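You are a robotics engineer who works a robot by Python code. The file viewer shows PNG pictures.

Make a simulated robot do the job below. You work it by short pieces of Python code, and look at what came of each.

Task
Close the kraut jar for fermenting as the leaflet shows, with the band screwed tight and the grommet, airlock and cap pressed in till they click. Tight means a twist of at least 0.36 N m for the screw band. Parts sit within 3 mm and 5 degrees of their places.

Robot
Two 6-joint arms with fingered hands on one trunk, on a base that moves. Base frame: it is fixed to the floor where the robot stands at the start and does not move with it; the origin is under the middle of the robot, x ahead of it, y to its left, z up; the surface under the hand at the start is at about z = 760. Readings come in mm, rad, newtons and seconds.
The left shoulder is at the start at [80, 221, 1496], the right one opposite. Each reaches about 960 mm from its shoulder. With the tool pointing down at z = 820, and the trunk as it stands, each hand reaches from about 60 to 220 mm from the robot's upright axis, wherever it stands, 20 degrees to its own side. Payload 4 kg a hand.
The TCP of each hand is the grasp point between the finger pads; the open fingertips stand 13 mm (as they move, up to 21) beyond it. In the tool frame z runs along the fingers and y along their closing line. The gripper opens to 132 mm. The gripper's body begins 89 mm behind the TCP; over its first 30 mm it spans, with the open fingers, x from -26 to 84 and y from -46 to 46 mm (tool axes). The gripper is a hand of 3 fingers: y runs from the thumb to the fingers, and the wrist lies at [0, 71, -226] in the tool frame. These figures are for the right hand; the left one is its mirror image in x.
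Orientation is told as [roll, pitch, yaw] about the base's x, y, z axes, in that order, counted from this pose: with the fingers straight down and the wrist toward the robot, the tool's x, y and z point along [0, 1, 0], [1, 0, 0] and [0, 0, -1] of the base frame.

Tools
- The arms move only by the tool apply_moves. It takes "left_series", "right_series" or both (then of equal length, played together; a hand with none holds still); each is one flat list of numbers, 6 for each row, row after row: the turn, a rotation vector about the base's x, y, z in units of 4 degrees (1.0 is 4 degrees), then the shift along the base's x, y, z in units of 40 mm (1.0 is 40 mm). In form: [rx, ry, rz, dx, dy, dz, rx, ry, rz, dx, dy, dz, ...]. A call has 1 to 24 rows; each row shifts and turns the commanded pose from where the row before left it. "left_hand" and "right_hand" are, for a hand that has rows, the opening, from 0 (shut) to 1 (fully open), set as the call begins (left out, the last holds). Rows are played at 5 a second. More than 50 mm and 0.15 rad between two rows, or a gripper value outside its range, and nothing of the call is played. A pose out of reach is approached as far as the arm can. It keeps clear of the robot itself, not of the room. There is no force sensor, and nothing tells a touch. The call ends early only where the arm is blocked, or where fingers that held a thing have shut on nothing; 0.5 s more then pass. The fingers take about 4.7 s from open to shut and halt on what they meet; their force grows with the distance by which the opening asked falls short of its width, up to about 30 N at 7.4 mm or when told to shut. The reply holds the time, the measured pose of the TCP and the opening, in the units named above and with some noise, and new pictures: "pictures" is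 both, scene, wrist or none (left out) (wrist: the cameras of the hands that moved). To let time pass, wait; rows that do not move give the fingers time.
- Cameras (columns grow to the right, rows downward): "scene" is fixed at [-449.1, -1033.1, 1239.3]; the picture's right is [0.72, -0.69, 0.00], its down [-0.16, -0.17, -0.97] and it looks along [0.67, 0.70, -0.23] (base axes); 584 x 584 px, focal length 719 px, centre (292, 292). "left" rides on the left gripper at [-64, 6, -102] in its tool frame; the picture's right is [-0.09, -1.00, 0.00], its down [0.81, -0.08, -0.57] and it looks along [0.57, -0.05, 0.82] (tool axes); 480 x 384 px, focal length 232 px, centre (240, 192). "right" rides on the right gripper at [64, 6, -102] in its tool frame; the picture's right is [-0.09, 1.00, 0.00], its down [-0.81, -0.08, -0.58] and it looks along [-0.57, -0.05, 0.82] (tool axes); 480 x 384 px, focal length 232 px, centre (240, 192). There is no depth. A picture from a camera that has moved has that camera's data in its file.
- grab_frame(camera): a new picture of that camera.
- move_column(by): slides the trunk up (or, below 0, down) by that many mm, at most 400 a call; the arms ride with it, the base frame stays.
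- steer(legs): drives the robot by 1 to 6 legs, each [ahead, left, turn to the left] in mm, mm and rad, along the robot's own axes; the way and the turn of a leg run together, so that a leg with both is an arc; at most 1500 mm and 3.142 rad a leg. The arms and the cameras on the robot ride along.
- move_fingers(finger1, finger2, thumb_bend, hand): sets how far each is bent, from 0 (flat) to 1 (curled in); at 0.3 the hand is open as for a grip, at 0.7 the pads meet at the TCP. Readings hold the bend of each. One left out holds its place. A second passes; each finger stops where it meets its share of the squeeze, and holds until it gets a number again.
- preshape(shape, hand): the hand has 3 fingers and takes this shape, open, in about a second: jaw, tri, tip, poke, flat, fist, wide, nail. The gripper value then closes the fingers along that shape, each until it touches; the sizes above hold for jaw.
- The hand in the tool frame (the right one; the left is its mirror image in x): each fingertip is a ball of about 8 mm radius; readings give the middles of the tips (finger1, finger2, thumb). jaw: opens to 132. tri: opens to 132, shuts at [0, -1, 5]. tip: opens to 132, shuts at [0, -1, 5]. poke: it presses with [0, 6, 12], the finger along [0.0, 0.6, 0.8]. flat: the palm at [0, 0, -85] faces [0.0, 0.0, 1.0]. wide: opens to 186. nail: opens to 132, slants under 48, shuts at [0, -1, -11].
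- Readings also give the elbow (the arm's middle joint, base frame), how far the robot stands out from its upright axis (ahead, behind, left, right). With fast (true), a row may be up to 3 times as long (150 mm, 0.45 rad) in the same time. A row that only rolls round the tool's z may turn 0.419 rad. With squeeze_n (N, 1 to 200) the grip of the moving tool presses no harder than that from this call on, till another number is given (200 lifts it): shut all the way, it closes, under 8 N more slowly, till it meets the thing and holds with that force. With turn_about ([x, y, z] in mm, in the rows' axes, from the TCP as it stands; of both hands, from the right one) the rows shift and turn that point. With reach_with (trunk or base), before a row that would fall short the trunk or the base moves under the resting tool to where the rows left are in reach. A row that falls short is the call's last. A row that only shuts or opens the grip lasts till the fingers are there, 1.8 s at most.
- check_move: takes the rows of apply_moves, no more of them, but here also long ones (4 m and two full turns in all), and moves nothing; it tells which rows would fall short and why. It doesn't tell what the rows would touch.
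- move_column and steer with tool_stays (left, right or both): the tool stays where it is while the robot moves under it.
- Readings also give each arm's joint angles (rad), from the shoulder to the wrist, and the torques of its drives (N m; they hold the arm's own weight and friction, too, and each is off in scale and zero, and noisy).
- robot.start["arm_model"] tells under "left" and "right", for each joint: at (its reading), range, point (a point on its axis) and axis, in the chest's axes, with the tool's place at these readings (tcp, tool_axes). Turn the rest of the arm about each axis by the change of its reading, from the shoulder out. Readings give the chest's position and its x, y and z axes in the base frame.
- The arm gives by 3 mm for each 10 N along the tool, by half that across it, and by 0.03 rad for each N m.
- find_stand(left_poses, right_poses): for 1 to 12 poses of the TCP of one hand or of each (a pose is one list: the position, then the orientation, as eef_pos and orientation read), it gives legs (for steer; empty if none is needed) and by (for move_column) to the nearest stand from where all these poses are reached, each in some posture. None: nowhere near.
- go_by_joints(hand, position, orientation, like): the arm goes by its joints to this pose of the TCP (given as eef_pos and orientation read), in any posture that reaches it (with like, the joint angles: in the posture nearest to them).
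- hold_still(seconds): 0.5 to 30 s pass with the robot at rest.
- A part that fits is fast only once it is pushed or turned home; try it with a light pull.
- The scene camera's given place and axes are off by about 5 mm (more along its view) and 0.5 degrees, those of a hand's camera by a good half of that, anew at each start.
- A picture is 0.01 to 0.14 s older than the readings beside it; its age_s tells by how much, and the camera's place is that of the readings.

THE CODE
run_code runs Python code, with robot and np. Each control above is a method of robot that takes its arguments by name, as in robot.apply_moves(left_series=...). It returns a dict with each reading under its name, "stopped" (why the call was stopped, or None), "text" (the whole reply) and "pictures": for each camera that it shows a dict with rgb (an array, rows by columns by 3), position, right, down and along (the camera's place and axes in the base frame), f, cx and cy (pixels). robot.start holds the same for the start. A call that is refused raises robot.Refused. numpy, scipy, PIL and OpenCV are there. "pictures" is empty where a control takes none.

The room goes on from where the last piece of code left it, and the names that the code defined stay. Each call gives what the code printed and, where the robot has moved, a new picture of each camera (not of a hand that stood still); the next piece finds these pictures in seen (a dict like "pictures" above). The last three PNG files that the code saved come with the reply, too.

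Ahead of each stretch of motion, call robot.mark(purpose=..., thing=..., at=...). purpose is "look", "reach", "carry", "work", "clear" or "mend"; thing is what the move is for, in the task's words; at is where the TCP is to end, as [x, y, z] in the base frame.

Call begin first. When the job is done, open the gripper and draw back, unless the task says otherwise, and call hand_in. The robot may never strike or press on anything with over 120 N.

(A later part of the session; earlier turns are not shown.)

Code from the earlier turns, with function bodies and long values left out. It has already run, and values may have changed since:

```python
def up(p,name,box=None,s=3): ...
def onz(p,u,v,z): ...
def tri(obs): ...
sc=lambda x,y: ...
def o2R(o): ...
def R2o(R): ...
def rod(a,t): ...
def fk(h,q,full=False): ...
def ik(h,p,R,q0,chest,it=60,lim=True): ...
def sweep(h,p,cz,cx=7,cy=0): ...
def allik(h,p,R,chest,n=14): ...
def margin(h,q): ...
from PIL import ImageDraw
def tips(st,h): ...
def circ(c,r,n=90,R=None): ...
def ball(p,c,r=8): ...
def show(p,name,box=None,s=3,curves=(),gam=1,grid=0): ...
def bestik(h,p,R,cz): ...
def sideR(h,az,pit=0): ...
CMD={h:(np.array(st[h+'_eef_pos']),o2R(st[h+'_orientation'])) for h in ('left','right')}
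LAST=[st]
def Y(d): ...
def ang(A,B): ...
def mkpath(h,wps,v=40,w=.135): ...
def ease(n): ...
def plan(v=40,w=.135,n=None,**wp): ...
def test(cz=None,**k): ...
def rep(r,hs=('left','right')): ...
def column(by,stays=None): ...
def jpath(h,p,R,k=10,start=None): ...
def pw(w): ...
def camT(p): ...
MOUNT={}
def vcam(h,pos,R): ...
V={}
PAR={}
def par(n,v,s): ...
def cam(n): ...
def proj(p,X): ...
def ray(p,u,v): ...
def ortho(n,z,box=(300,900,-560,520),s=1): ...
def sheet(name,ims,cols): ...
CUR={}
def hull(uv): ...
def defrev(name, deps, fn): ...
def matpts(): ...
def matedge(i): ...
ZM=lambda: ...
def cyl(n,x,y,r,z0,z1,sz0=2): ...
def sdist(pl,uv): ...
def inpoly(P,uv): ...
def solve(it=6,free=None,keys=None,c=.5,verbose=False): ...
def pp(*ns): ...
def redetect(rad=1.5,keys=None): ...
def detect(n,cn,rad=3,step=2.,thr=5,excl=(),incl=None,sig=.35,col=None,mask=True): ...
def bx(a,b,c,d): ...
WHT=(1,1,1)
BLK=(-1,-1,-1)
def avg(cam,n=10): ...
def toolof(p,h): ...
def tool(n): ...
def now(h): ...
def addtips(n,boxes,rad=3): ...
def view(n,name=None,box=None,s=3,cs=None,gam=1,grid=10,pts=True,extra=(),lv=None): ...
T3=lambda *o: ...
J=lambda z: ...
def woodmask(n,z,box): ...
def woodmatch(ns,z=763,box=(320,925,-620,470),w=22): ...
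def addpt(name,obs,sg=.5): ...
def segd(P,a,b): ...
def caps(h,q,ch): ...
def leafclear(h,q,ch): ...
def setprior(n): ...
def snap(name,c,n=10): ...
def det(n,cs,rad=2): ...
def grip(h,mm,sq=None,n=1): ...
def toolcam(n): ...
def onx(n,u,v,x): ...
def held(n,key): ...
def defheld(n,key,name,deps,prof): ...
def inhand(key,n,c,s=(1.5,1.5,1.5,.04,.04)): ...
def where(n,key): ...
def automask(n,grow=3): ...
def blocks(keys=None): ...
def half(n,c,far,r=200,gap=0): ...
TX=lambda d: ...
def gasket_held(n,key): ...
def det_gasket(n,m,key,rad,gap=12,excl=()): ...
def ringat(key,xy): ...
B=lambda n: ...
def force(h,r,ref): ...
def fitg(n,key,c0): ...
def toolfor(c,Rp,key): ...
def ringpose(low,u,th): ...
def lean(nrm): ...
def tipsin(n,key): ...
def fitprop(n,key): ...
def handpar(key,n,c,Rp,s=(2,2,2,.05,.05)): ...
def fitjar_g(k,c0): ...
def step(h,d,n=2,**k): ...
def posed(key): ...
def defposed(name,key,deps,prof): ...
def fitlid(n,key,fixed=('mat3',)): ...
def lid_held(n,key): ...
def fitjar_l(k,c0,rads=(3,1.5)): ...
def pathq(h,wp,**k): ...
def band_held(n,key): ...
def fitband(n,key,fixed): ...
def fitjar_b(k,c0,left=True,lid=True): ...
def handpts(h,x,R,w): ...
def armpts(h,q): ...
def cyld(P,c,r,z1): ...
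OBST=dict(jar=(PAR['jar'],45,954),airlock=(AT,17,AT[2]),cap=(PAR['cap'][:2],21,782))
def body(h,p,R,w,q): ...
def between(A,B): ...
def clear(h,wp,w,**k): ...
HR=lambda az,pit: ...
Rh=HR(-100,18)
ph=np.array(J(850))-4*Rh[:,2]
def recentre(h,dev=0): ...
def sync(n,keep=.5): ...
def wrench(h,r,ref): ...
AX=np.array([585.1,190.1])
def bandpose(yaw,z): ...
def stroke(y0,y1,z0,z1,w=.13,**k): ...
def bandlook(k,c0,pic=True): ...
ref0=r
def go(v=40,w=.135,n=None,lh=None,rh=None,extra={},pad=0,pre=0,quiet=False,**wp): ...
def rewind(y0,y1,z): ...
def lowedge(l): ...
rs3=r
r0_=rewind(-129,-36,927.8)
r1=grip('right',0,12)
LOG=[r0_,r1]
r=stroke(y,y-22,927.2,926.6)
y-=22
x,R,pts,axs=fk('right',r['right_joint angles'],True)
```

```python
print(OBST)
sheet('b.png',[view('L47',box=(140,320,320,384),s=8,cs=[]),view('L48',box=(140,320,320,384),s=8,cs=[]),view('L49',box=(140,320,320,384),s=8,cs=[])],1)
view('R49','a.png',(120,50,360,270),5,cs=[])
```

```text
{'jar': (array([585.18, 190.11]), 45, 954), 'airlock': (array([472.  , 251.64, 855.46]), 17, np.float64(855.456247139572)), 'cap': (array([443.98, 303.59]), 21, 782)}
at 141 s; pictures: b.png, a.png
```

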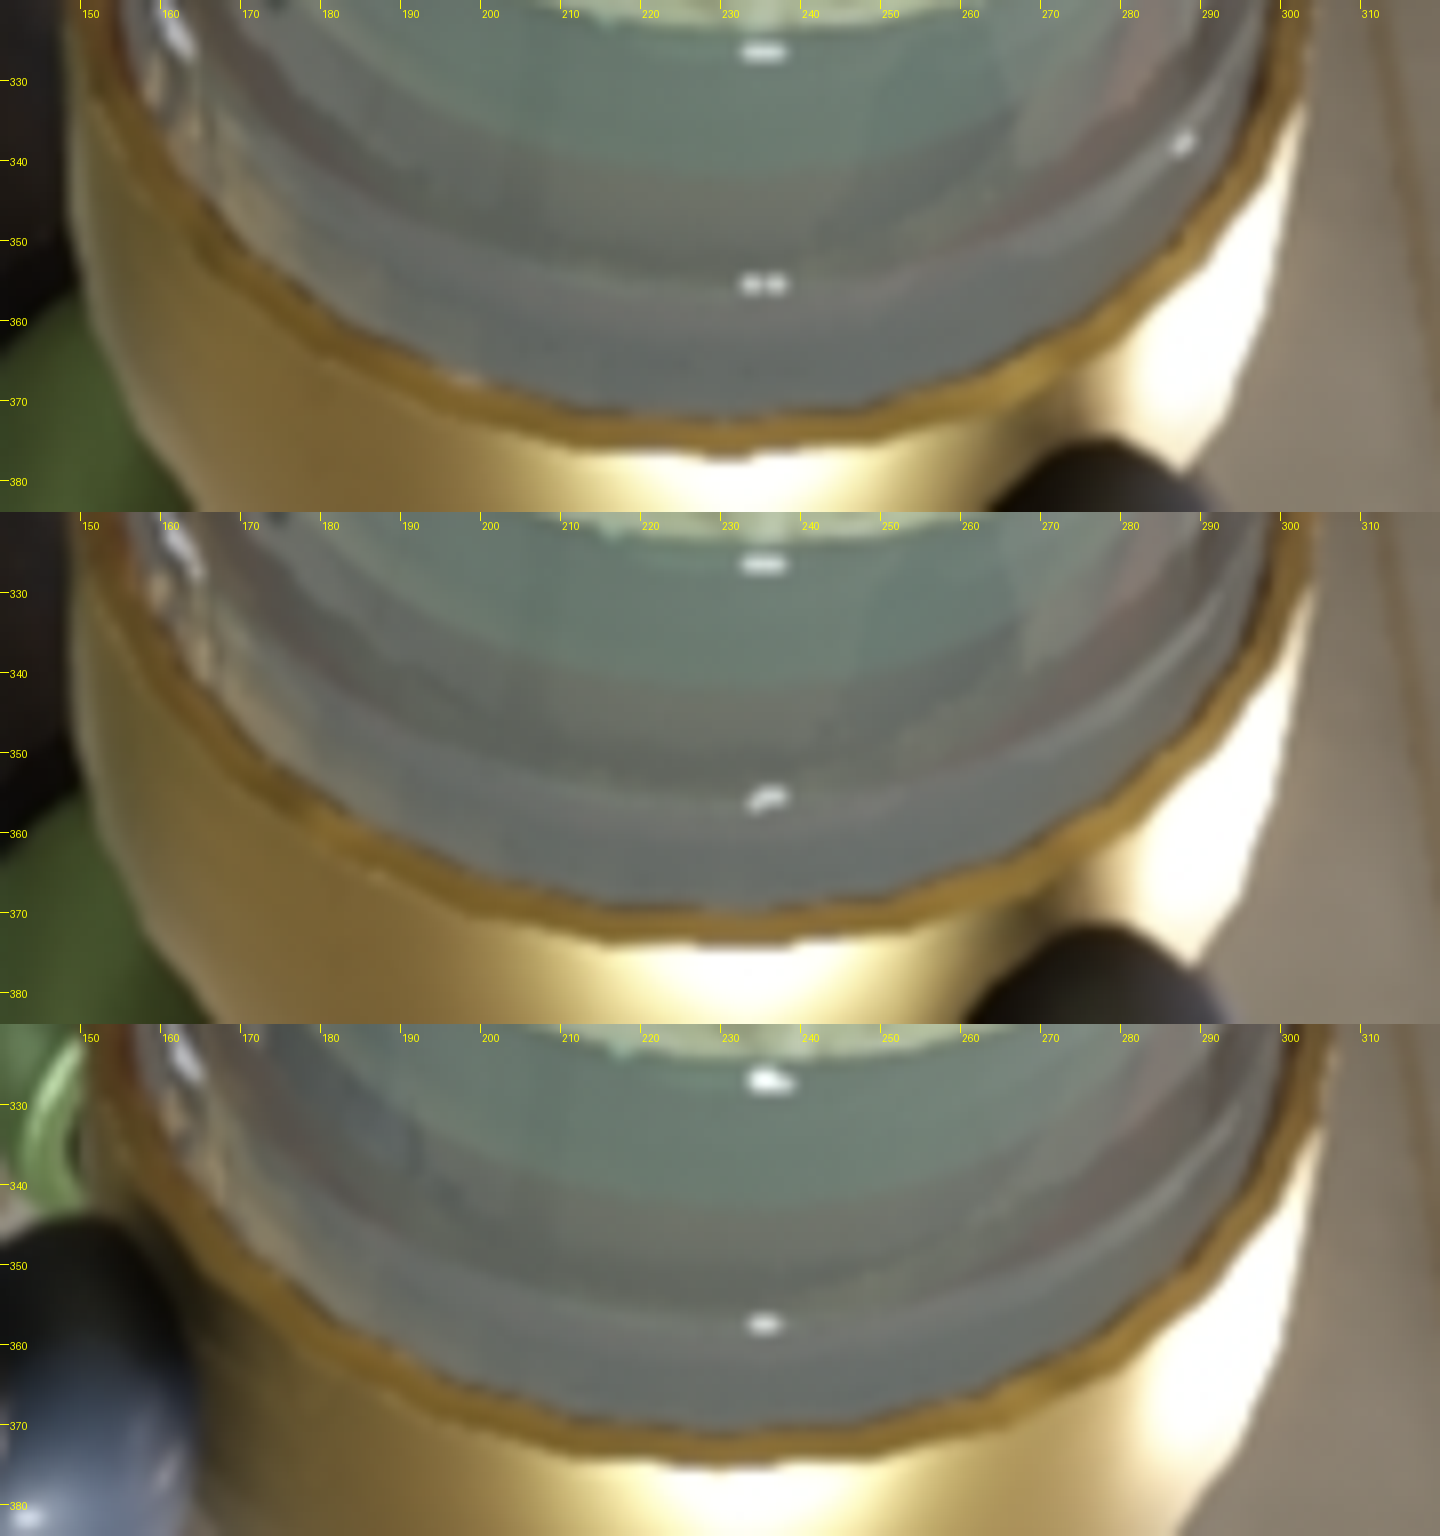

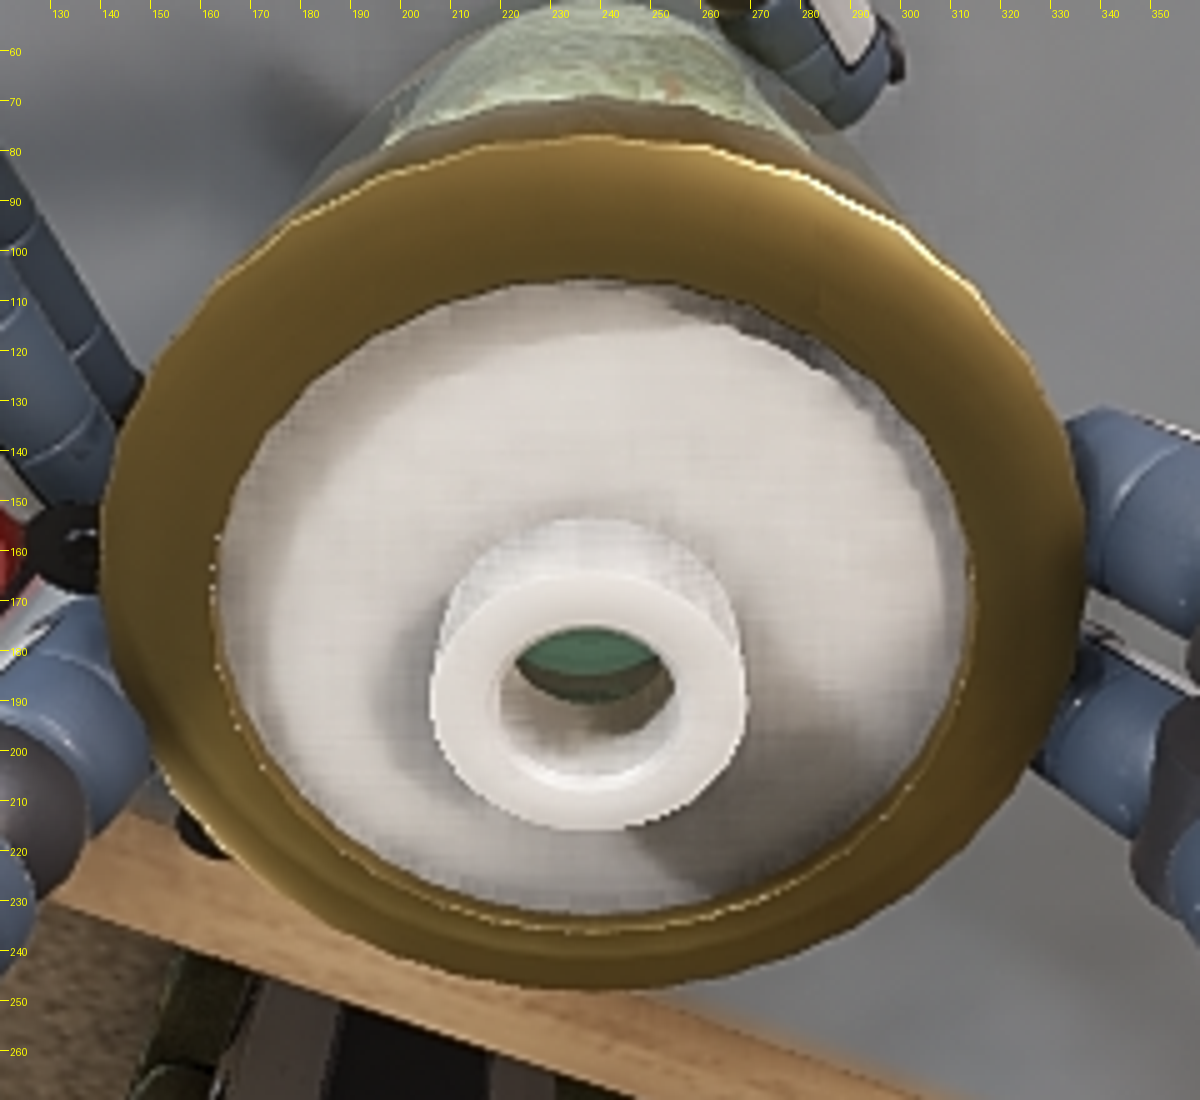

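```python
print(list(V.keys()))
def crop(n,c,rmm,px=400,**k):
    p=cam(n); c=np.array(c,float); d=(c-p['position'])@p['along']; u,v=proj(p,c); r=max(8,int(rmm*p['f']/d*1.1))
    H,W=p['rgb'].shape[:2]; u=int(np.clip(u,r,W-r)); v=int(np.clip(v,r,H-r))
    im=view(n,box=(u-r,v-r,u+r,v+r),s=px/(2*r),**k); ImageDraw.Draw(im).text((30,20),n,fill='red'); return im
def sees(c,dmax=400):
    o=[]
    for n in V:
        p=cam(n); d=(np.array(c)-p['position'])@p['along']
        if d<20 or d>dmax: continue
        u,v=proj(p,np.array(c,float))
        if 10<u<470 and 10<v<374: o.append((int(d),n))
    return sorted(o)
G0=np.array([394.2,211.3,778]); print(sees(G0))
sheet('a.png',[crop(n,G0,25,300,cs=[],gam=.6) for d,n in sees(G0)[:20]],5)
```

```text
['S0', 'R0', 'L0', 'R1', 'R2', 'L2', 'S2', 'R3', 'L3', 'S3', 'R4', 'S4', 'R5', 'S5', 'R6', 'S6', 'R7', 'L7', 'S7', 'R8', 'L8', 'S8', 'R9', 'L9', 'S9', 'R10', 'S10', 'R11a', 'R11', 'R12', 'L12', 'S12', 'R13', 'S13', 'L13', 'R14', 'S14', 'L14', 'R15', 'R16', 'R17', 'S17', 'R18', 'R19', 'S19', 'R20', 'S20', 'R21', 'S21', 'R22', 'R23', 'R24', 'L24', 'S24', 'R25', 'L25', 'R26', 'L26', 'S26', 'R27', 'L27', 'S27', 'R28', 'S28', 'R29', 'S29', 'L29', 'R30', 'R31', 'S31', 'R32', 'L32', 'S32', 'R33', 'L33', 'R34', 'L34', 'S34', 'R35', 'L35', 'S35', 'R36', 'S36', 'R37', 'R38', 'R39', 'L39', 'S39', 'R40', 'L40', 'R41', 'L41', 'S41', 'L42', 'S42', 'L43', 'S43', 'R44', 'L44', 'S44', 'R45', 'L45', 'S45', 'R46', 'L46', 'S46', 'R47', 'L47', 'S47', 'R48', 'L48', 'S48', 'L49', 'R49']
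[(162, 'R30'), (163, 'R29'), (170, 'R31'), (180, 'R28'), (181, 'R18'), (182, 'R17'), (186, 'R11'), (186, 'R11a'), (196, 'R14'), (208, 'R13'), (211, 'R10'), (245, 'R12'), (279, 'R37'), (279, 'R38'), (308, 'R36'), (317, 'R41'), (320, 'R5'), (327, 'R39'), (327, 'R40'), (333, 'R4'), (336, 'R48'), (337, 'R46'), (337, 'R47'), (337, 'R49'), (339, 'R45'), (341, 'R44'), (353, 'R8'), (357, 'R26'), (363, 'R25'), (363, 'R34'), (365, 'R24'), (367, 'R33'), (375, 'R32'), (386, 'R7'), (386, 'R9'), (387, 'R27'), (393, 'R3'), (393, 'R35')]
at 141 s; pictures: a.png
```

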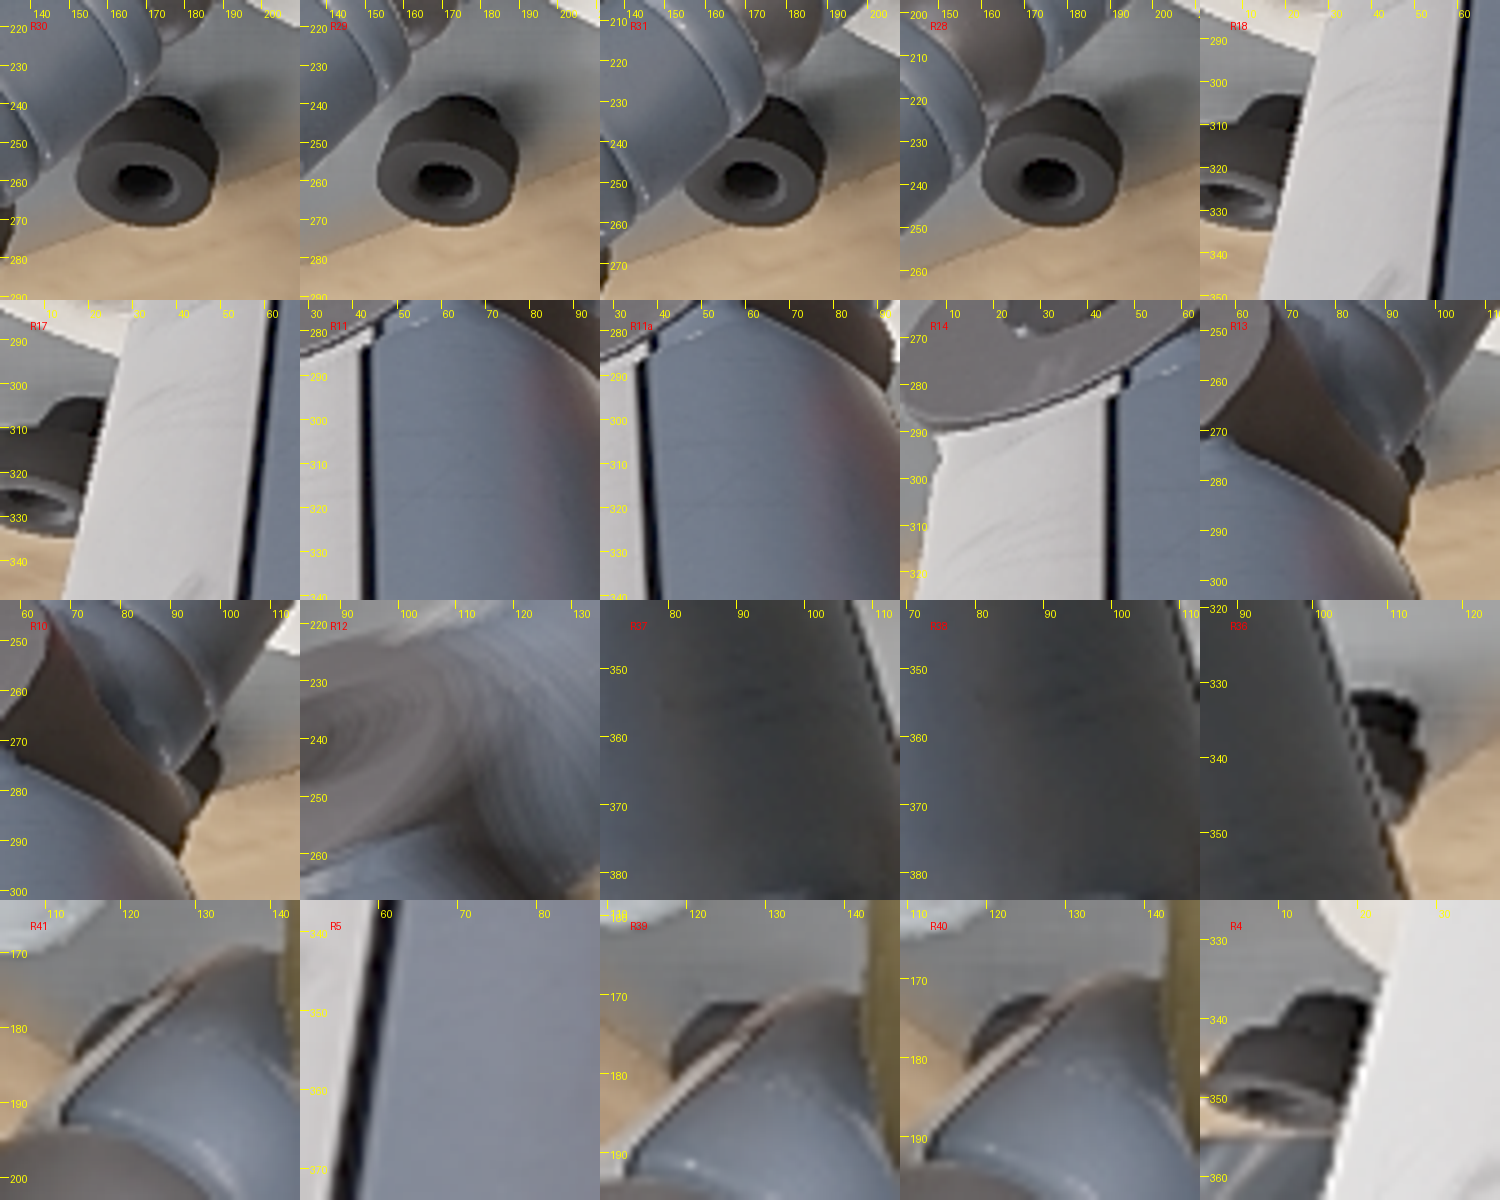

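```python
par('gr',[7.5,8,12,16,5],[1.5,3,2,3,1]); par('gp',[394.2,211.3,ZM(),0,0],[5,5,.1,1e-3,1e-3])
GP={'gs':lambda:[(PAR['gr'][0],0),(PAR['gr'][0],PAR['gr'][1])],'gf':lambda:[(PAR['gr'][2],PAR['gr'][1]),(PAR['gr'][2],PAR['gr'][3])],'gt':lambda:[(PAR['gr'][2],PAR['gr'][3])],'gh':lambda:[(PAR['gr'][4],PAR['gr'][3])]}
for k,f in GP.items(): defposed(k+'0','gp',['gr'],f)
def grow(pl,g):
    return hull(np.concatenate([pl+g*np.array(o) for o in((1,0),(-1,0),(0,1),(0,-1),(.7,.7),(-.7,.7),(.7,-.7),(-.7,-.7))]))
def outl(n,cn,g=0): return grow(CUR[cn][1](cam(n)),g)
def gdet(n,rad,sfx='0',c=None,incl=None):
    c=posed('gp')[0] if c is None else c
    detect(n,'gf'+sfx,rad,col=BLK,thr=4,excl=[outl(n,'gs'+sfx,2)],incl=incl,step=1.5); detect(n,'gs'+sfx,rad,col=BLK,thr=4,excl=[outl(n,'gf'+sfx,1.5)],incl=incl,step=1)
    if incl is None:
        detect(n,'gt'+sfx,rad,col=WHT,thr=2,incl=[half(n,c+[0,0,PAR['gr'][3]],0,gap=4)]); detect(n,'gh'+sfx,min(rad,2),col=BLK,thr=2,incl=[half(n,c+[0,0,PAR['gr'][3]],0,gap=2)],step=1)
gv=['R28','R29','R30']
for n in gv+['R48','R47','R46']: automask(n)
for rad in(3,2,1.5):
    for n in gv: gdet(n,rad)
    gdet('R18',rad,incl=[bx(0,290,15,340)]); gdet('R4',min(rad,2),incl=[bx(0,330,17,360)]); gdet('S48',min(rad,2),incl=[bx(160,335,200,350)])
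    solve(4,free=['gr','gp'])
pp('gr','gp')
sheet('a.png',[crop(n,G0,20,400,cs=['gs0','gf0','gt0','gh0'],gam=.6) for n in gv+['R18','R4','R48','S48','L3']],4)
A0=np.array([472,251.6,815]); print(sees(A0))
sheet('b.png',[crop(n,A0,55,400,cs=[]) for n in ['R9','R27','R28','R29','R31','R35','R39','R48','L2','L3','S48','L40']],4)
```

```text
gr [ 6.95  7.9  11.81 15.29  5.71] +- [0.16 0.26 0.05 0.15 0.08]
gp [393.55 210.97 769.86   0.     0.  ] +- [0.12 0.13 0.09 0.   0.  ]
[(240, 'R41'), (250, 'R40'), (251, 'R39'), (257, 'R49'), (280, 'R26'), (280, 'R8'), (285, 'R25'), (287, 'R24'), (290, 'R48'), (291, 'R47'), (292, 'R46'), (293, 'R45'), (294, 'R44'), (304, 'R34'), (308, 'R33'), (312, 'R27'), (314, 'R7'), (314, 'R9'), (315, 'R32'), (333, 'L14'), (333, 'L29'), (334, 'L12'), (334, 'L13'), (334, 'L24'), (334, 'L25'), (334, 'L26'), (334, 'L27'), (334, 'L3'), (334, 'L32'), (334, 'L33'), (334, 'L34'), (334, 'L35'), (334, 'L39'), (334, 'L40'), (334, 'L41'), (334, 'L7'), (334, 'L8'), (334, 'L9'), (335, 'R35'), (399, 'R2')]
at 141 s; pictures: a.png, b.png
```

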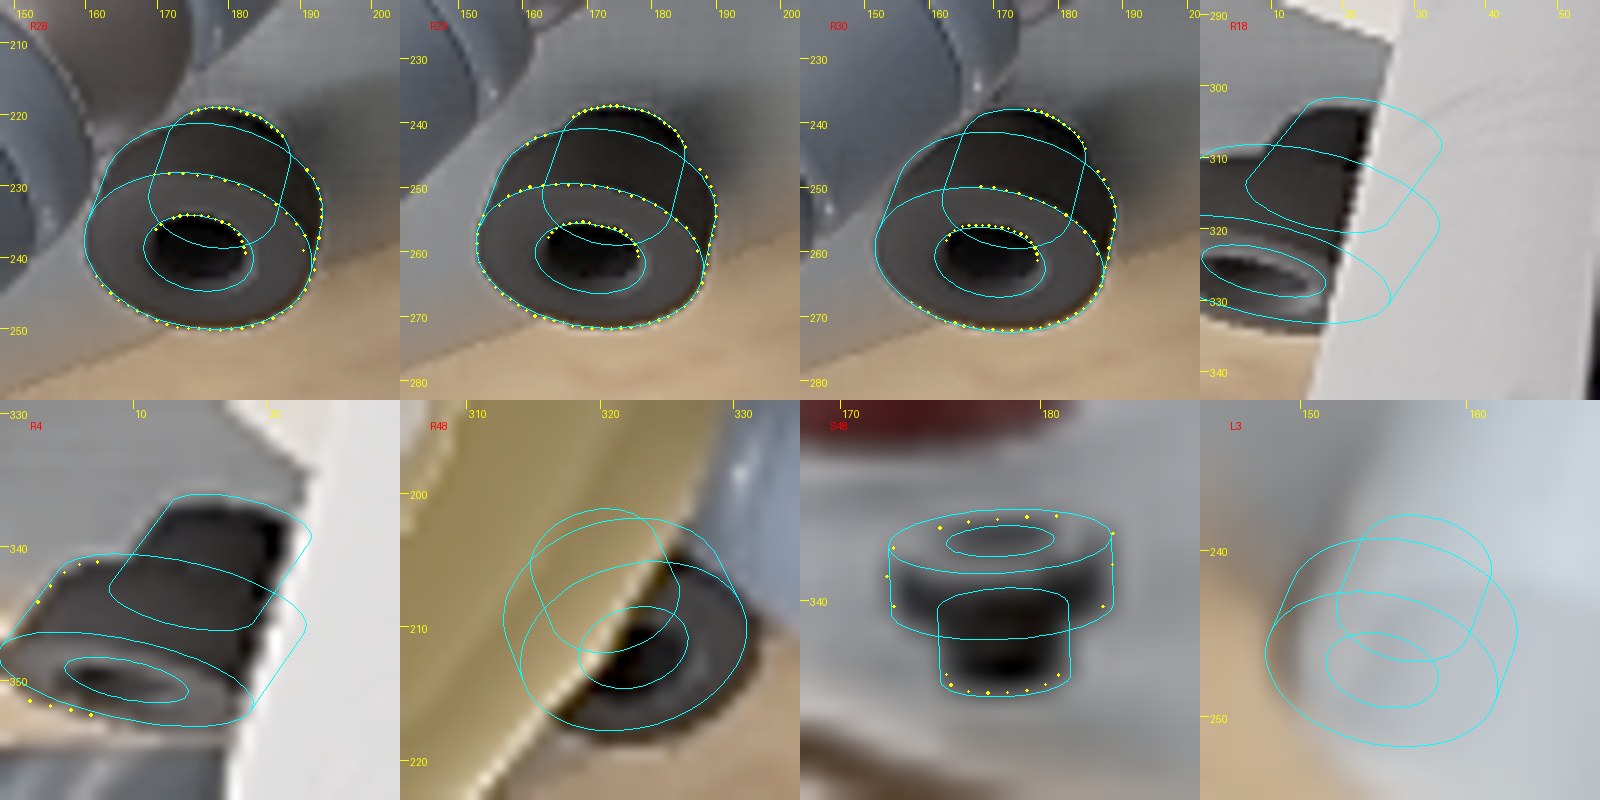

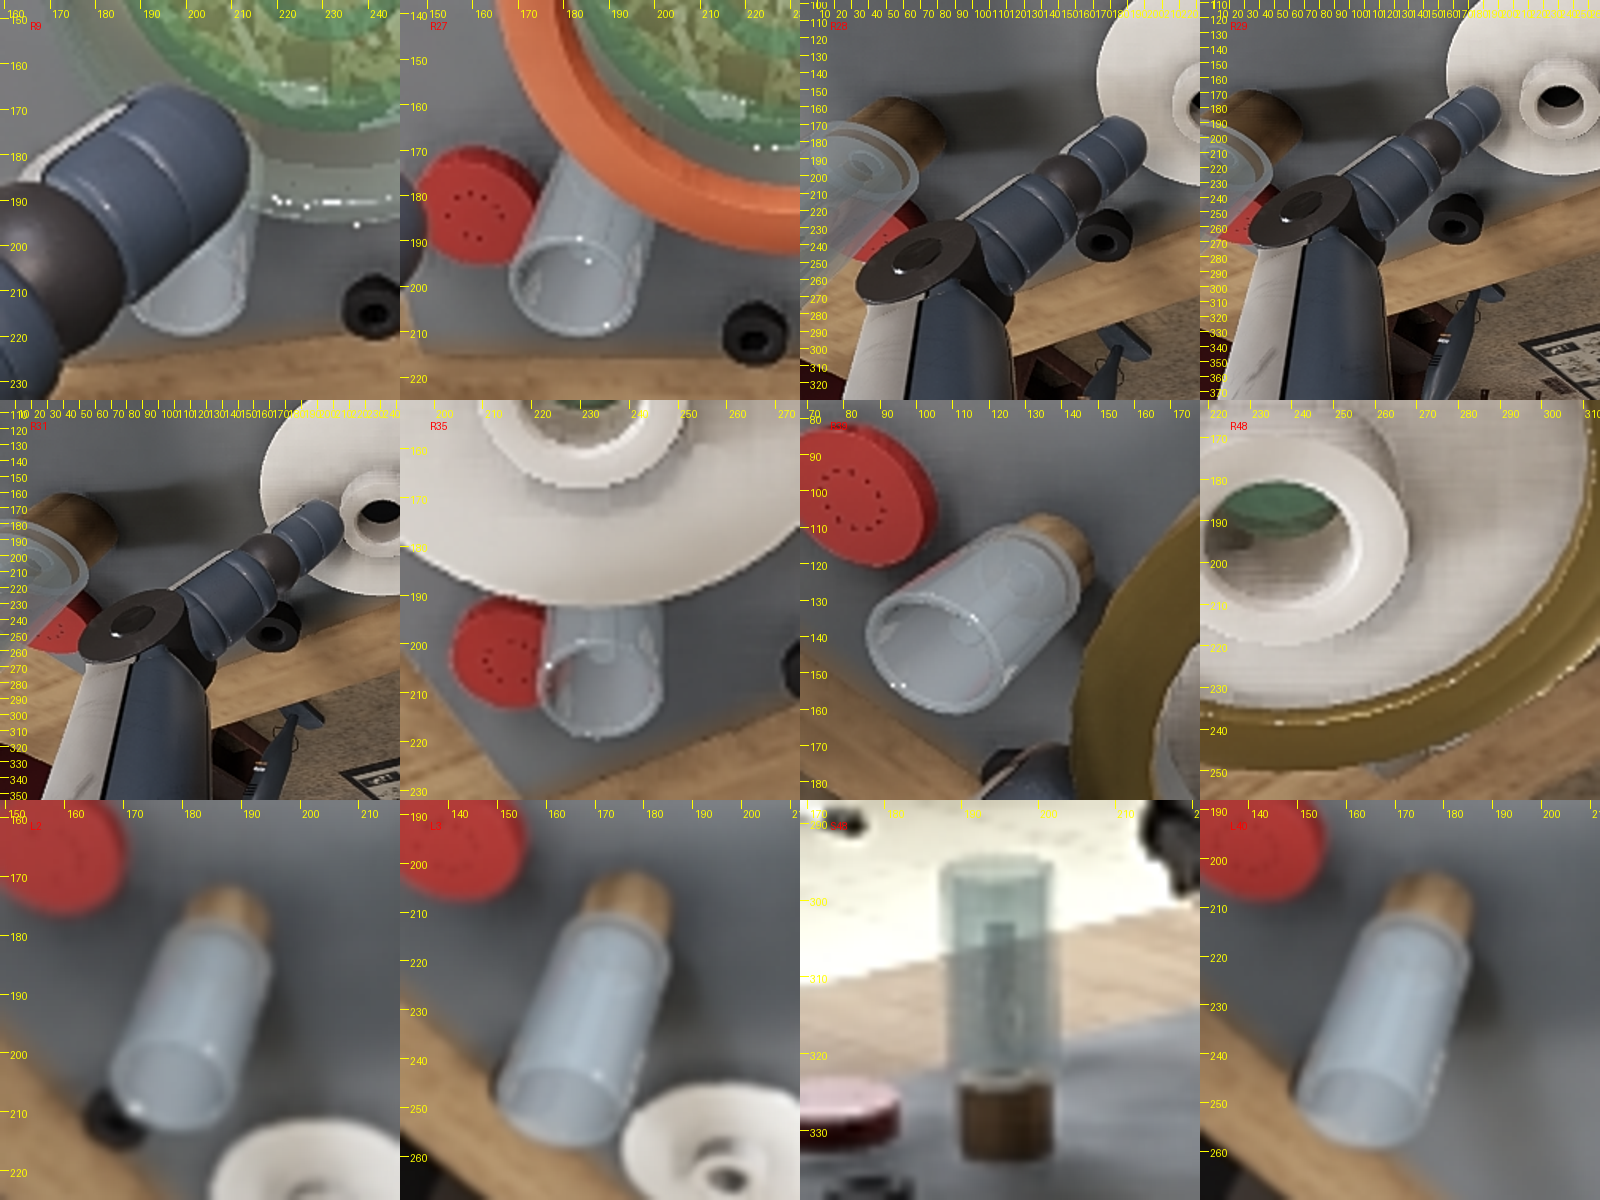

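```python
import contextlib
@contextlib.contextmanager
def pretend(**wps):
    L0=LAST[0]; C0=dict(CMD); L=dict(L0)
    for h,wp in wps.items():
        q=pathq(h,wp)[-1]; L[h+'_joint angles']=q; L[h+'_eef_pos']=wp[-1][0]; L[h+'_orientation']=R2o(wp[-1][1]); L[h+'_width']=132
    for h,wp in wps.items(): CMD[h]=(np.array(wp[-1][0],float),wp[-1][1])
    LAST[0]=L
    try: yield
    finally: LAST[0]=L0; CMD.update(C0)
A=np.array
for az,pit,back,z in [(-100,18,130,995),(-105,25,130,980),(-110,30,140,965),(-115,30,140,965)]:
    Ro=HR(az,pit); d=A([np.cos(np.radians(az)),np.sin(np.radians(az))]); po=np.r_[AX-back*d,z]
    wl2=[(ph-45*Rh[:,2],Rh),(ph-95*Rh[:,2]+[0,0,15],HR((az-200)/3,(pit+36)/3)),(po,Ro)]
    print('---',az,pit,po,'cam',po+Ro@MOUNT['left'][0]); test(left=wl2); clear('left',wl2,132)
    with pretend(left=wl2):
        wr=[(A([584,190,985.]),Y(-60)),(A([500,200,960.]),Y(-75)),(A([400,211,860.]),Y(-90)),(A([393.6,212,786.]),Y(-90)),(A([400,211,900.]),Y(-80)),(A([472,252,900.]),Y(-70)),(A([472,252,850.]),Y(-70)),(A([472,252,900.]),Y(-70)),(A([500,225,1010.]),Y(-75)),(A([585,190,1050.]),Y(-80)),(A([500,225,1010.]),Y(-75)),(A([440,300,900.]),Y(-70)),(A([444,304,782.]),Y(-70))]
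        clear('right',wr,50)
```

```text
--- -100 18 [607.67 318.13 995.  ] cam [622.04 434.18 965.65]
left 6 rows; margins 0.42 0.44 0.42 0.30 0.17 0.10 end q [ 0.57  0.62  0.91  1.33 -1.59  2.9 ] elbow [ 289.    357.45 1119.71]
every row is in reach
left fingertips at the last pose, as now bent (base frame): [[561.0, 326.0, 982.0], [558.0, 319.0, 1005.0], [660.0, 305.0, 993.0]]
   jar [20, 35, 60, 78, 92, 99]
   airlock [26, 25, 53, 90, 124, 143]
   cap [94, 93, 112, 147, 184, 204]
   mat [30, 44, 71, 108, 147, 169]
   other [44, 49, 53, 58, 64, 67]
   leaf [415, 451, 491, 502, 504, 503]
   jar [-7, 17, 13, 2, 22, 51, 56, 51, 48, 50, 52, 51, 50, 65, 63, 47, 27, 26, 25, 27, 30, 32, 41, 54, 71, 81, 80, 67, 50, 43, 51, 63, 71, 74, 75, 56, 34, 26]
   airlock [122, 141, 130, 105, 87, 69, 51, 45, 47, 49, 25, 40, 54, 61, 58, 36, 34, 7, 7, 36, 69, 103, 132, 153, 178, 200, 197, 173, 148, 129, 107, 80, 51, 23, -2, -16, -23, -24]
   cap [207, 227, 217, 192, 171, 149, 126, 102, 80, 54, 41, 51, 78, 112, 115, 105, 105, 66, 65, 106, 142, 178, 209, 233, 262, 285, 282, 256, 228, 204, 179, 153, 125, 96, 65, 32, 7, 3]
   mat [177, 201, 197, 186, 173, 154, 130, 103, 74, 33, 3, 21, 68, 109, 116, 116, 116, 78, 77, 118, 153, 188, 218, 238, 255, 265, 264, 251, 233, 214, 191, 165, 137, 107, 76, 42, 13, -2]
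   other [68, 72, 65, 59, 67, 84, 70, 64, 68, 75, 86, 79, 70, 54, 54, 38, 20, 27, 27, 21, 38, 53, 52, 56, 71, 93, 90, 67, 55, 53, 58, 28, 6, -7, 0, 26, 44, 46]
   leaf [160, 160, 153, 154, 163, 175, 189, 202, 210, 213, 213, 212, 209, 204, 198, 183, 179, 179, 179, 179, 178, 174, 170, 165, 158, 157, 157, 158, 165, 173, 183, 193, 201, 203, 204, 208, 214, 222]
--- -105 25 [618.75 315.67 980.  ] cam [643.88 432.64 965.1 ]
left 6 rows; margins 0.42 0.44 0.43 0.35 0.27 0.22 end q [ 0.53  0.69  0.82  1.24 -1.6   2.78] elbow [ 311.19  359.24 1138.68]
every row is in reach
left fingertips at the last pose, as now bent (base frame): [[573.0, 329.0, 967.0], [569.0, 320.0, 989.0], [669.0, 298.0, 978.0]]
   jar [20, 33, 59, 76, 87, 94]
   airlock [26, 24, 50, 87, 120, 138]
   cap [94, 93, 108, 141, 176, 196]
   mat [29, 43, 71, 110, 148, 170]
   other [43, 49, 54, 59, 67, 67]
   leaf [413, 447, 485, 500, 502, 502]
   jar [-7, 17, 13, 2, 22, 51, 56, 51, 48, 50, 52, 51, 50, 65, 63, 47, 27, 26, 25, 27, 30, 32, 41, 54, 71, 81, 80, 67, 50, 43, 51, 63, 71, 74, 75, 56, 34, 26]
   airlock [122, 141, 130, 105, 87, 69, 51, 45, 47, 49, 25, 40, 54, 61, 58, 36, 34, 7, 7, 36, 69, 103, 132, 153, 178, 200, 197, 173, 148, 129, 107, 80, 51, 23, -2, -16, -23, -24]
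   cap [207, 227, 217, 192, 171, 149, 126, 102, 80, 54, 41, 51, 78, 112, 115, 105, 105, 66, 65, 106, 142, 178, 209, 233, 262, 285, 282, 256, 228, 204, 179, 153, 125, 96, 65, 32, 7, 3]
   mat [177, 201, 197, 186, 173, 154, 130, 103, 74, 33, 3, 21, 68, 109, 116, 116, 116, 78, 77, 118, 153, 188, 218, 238, 255, 265, 264, 251, 233, 214, 191, 165, 137, 107, 76, 42, 13, -2]
   other [71, 78, 72, 69, 77, 76, 65, 63, 66, 78, 91, 83, 68, 54, 52, 47, 25, 23, 23, 26, 49, 64, 67, 71, 83, 101, 98, 79, 70, 67, 43, 28, 24, 7, 8, 21, 43, 53]
   leaf [160, 160, 153, 154, 163, 175, 189, 202, 210, 213, 213, 212, 209, 204, 198, 183, 179, 179, 179, 179, 178, 174, 170, 165, 158, 157, 157, 158, 165, 173, 183, 193, 201, 203, 204, 208, 214, 222]
--- -110 30 [632.98 321.66 965.  ] cam [668.5  436.79 960.57]
left 6 rows; margins 0.42 0.44 0.44 0.42 0.41 0.40 end q [ 0.51  0.83  0.57  1.17 -1.58  2.6 ] elbow [ 343.96  369.2  1178.09]
every row is in reach
left fingertips at the last pose, as now bent (base frame): [[589.0, 340.0, 952.0], [584.0, 329.0, 973.0], [682.0, 300.0, 963.0]]
   jar [20, 32, 55, 76, 91, 97]
   airlock [26, 23, 49, 88, 124, 143]
   cap [94, 92, 106, 138, 173, 192]
   mat [29, 42, 72, 111, 147, 167]
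   other [43, 49, 55, 64, 75, 80]
   leaf [413, 445, 480, 502, 510, 513]
   jar [-7, 17, 13, 2, 22, 51, 56, 51, 48, 50, 52, 51, 50, 65, 63, 47, 27, 26, 25, 27, 30, 32, 41, 54, 71, 81, 80, 67, 50, 43, 51, 63, 71, 74, 75, 56, 34, 26]
   airlock [122, 141, 130, 105, 87, 69, 51, 45, 47, 49, 25, 40, 54, 61, 58, 36, 34, 7, 7, 36, 69, 103, 132, 153, 178, 200, 197, 173, 148, 129, 107, 80, 51, 23, -2, -16, -23, -24]
   cap [207, 227, 217, 192, 171, 149, 126, 102, 80, 54, 41, 51, 78, 112, 115, 105, 105, 66, 65, 106, 142, 178, 209, 233, 262, 285, 282, 256, 228, 204, 179, 153, 125, 96, 65, 32, 7, 3]
   mat [177, 201, 197, 186, 173, 154, 130, 103, 74, 33, 3, 21, 68, 109, 116, 116, 116, 78, 77, 118, 153, 188, 218, 238, 255, 265, 264, 251, 233, 214, 191, 165, 137, 107, 76, 42, 13, -2]
   other [86, 92, 88, 90, 92, 79, 76, 77, 84, 103, 121, 110, 86, 74, 69, 61, 45, 33, 33, 45, 59, 56, 60, 78, 103, 117, 115, 100, 74, 52, 34, 21, 10, 11, 22, 29, 42, 53]
   leaf [160, 160, 153, 154, 163, 175, 189, 202, 210, 213, 213, 212, 209, 204, 198, 183, 179, 179, 179, 179, 178, 174, 170, 165, 158, 157, 157, 158, 165, 173, 183, 193, 201, 203, 204, 208, 214, 222]
--- -115 30 [644.27 316.98 965.  ] cam [689.68 428.58 960.57]
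left 6 rows; margins 0.42 0.45 0.45 0.33 X X end q [ 0.48  1.    0.24  1.15 -1.57  2.43] elbow [ 377.78  376.88 1232.72]
left hand would fall short: row 5, 6 (row 5: the arm is stretched; short by 24.0 mm and 0.052 rad; the last pose is in reach with the trunk moved by -50.0 mm; with reach_with the robot looks for a place from which the rows are in reach)
left fingertips at the last pose, as now bent (base frame): [[602.0, 339.0, 952.0], [596.0, 329.0, 973.0], [691.0, 291.0, 963.0]]
   jar [20, 33, 54, 74, 92, 97]
   airlock [26, 24, 52, 93, 131, 151]
   cap [94, 92, 107, 141, 179, 200]
   mat [29, 43, 73, 112, 148, 167]
   other [43, 49, 57, 66, 78, 83]
   leaf [413, 445, 480, 501, 517, 510]
   jar [-7, 17, 13, 2, 22, 51, 56, 51, 48, 50, 52, 51, 50, 65, 63, 47, 27, 26, 25, 27, 30, 32, 41, 54, 71, 81, 80, 67, 50, 43, 51, 63, 71, 74, 75, 56, 34, 26]
   airlock [122, 141, 130, 105, 87, 69, 51, 45, 47, 49, 25, 40, 54, 61, 58, 36, 34, 7, 7, 36, 69, 103, 132, 153, 178, 200, 197, 173, 148, 129, 107, 80, 51, 23, -2, -16, -23, -24]
   cap [207, 227, 217, 192, 171, 149, 126, 102, 80, 54, 41, 51, 78, 112, 115, 105, 105, 66, 65, 106, 142, 178, 209, 233, 262, 285, 282, 256, 228, 204, 179, 153, 125, 96, 65, 32, 7, 3]
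   mat [177, 201, 197, 186, 173, 154, 130, 103, 74, 33, 3, 21, 68, 109, 116, 116, 116, 78, 77, 118, 153, 188, 218, 238, 255, 265, 264, 251, 233, 214, 191, 165, 137, 107, 76, 42, 13, -2]
   other [88, 94, 92, 98, 87, 76, 74, 75, 86, 107, 126, 114, 88, 72, 66, 55, 50, 39, 39, 51, 56, 50, 53, 69, 106, 118, 116, 100, 65, 45, 28, 18, 1, 7, 24, 43, 53, 62]
   leaf [160, 160, 153, 154, 163, 175, 189, 202, 210, 213, 213, 212, 209, 204, 198, 183, 179, 179, 179, 179, 178, 174, 170, 165, 158, 157, 157, 158, 165, 173, 183, 193, 201, 203, 204, 208, 214, 222]
at 141 s; pictures: scene
```

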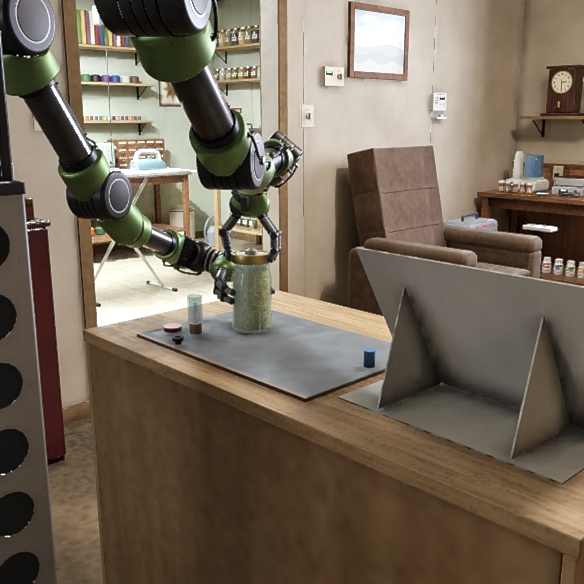

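```python
Ro=HR(-107,28); d=A([np.cos(np.radians(-107)),np.sin(np.radians(-107))]); po=np.r_[AX-145*d,975]
wl2=[(ph-45*Rh[:,2],Rh),(ph-95*Rh[:,2]+[0,0,15],HR(-102,21)),(po,Ro)]
wr=[(A([583.5,191,962.]),Y(-57)),(A([578,191.5,984.]),Y(-60)),(A([562,193,994.]),Y(-65))]
test(left=wl2,right=wr); clear('right',wr,98); clear('left',wl2,125)
robot.mark(purpose='clear',thing='screw band and jar',at=wr[-1][0].tolist())
r=go(left=wl2,right=wr,rh=98,lh=125,pre=1)
snap('R50','right');snap('L50','left');snap('S50','scene'); automask('R50'); automask('L50')
```

```text
left 6 rows; margins 0.42 0.44 0.42 0.38 0.34 0.31 end q [ 0.53  0.78  0.68  1.2  -1.6   2.69] elbow [ 328.74  369.51 1161.35]
right 6 rows; margins 0.35 0.32 0.30 0.29 0.29 0.29 end q [-0.6   0.75  1.14  0.7  -1.72  1.9 ] elbow [ 313.61  -60.14 1153.53]
every row is in reach
left fingertips at the last pose, as now bent (base frame): [[582.0, 345.0, 962.0], [578.0, 334.0, 983.0], [677.0, 310.0, 973.0]]
right fingertips at the last pose, as now bent (base frame): [[594.0, 152.0, 988.0], [572.0, 143.0, 988.0], [542.0, 237.0, 990.0]]
   jar [12, 27]
   airlock [124, 134]
   cap [208, 217]
   mat [193, 210]
   other [68, 85]
   leaf [160, 154]
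   jar [18, 31, 57, 79, 94, 103]
   airlock [27, 27, 54, 94, 130, 149]
   cap [95, 95, 111, 145, 180, 200]
   mat [29, 43, 74, 114, 151, 172]
   other [43, 48, 53, 63, 77, 81]
   leaf [414, 447, 485, 503, 510, 513]
t 144.4 stopped None chest [4.7, 1.3, 1401.5]
  left [627.8, 331.2, 974.2] [ 61.99   0.23 162.83] err [ 0.31  2.44 -0.8 ] w 124.5 q [ 0.54  0.77  0.69  1.2  -1.6   2.68] tau [ 1.17 29.4   5.11  0.98 -0.46  0.23]
  right [562.0, 191.3, 994.0] [  0.06   0.   -64.8 ] err [ 0.  -1.7  0. ] w 98.7 q [-0.6   0.73  1.17  0.69 -1.72  1.9 ] tau [ 2.24 22.33  6.66  0.77  0.07 -0.09]
at 144 s; pictures: scene, right, left
```

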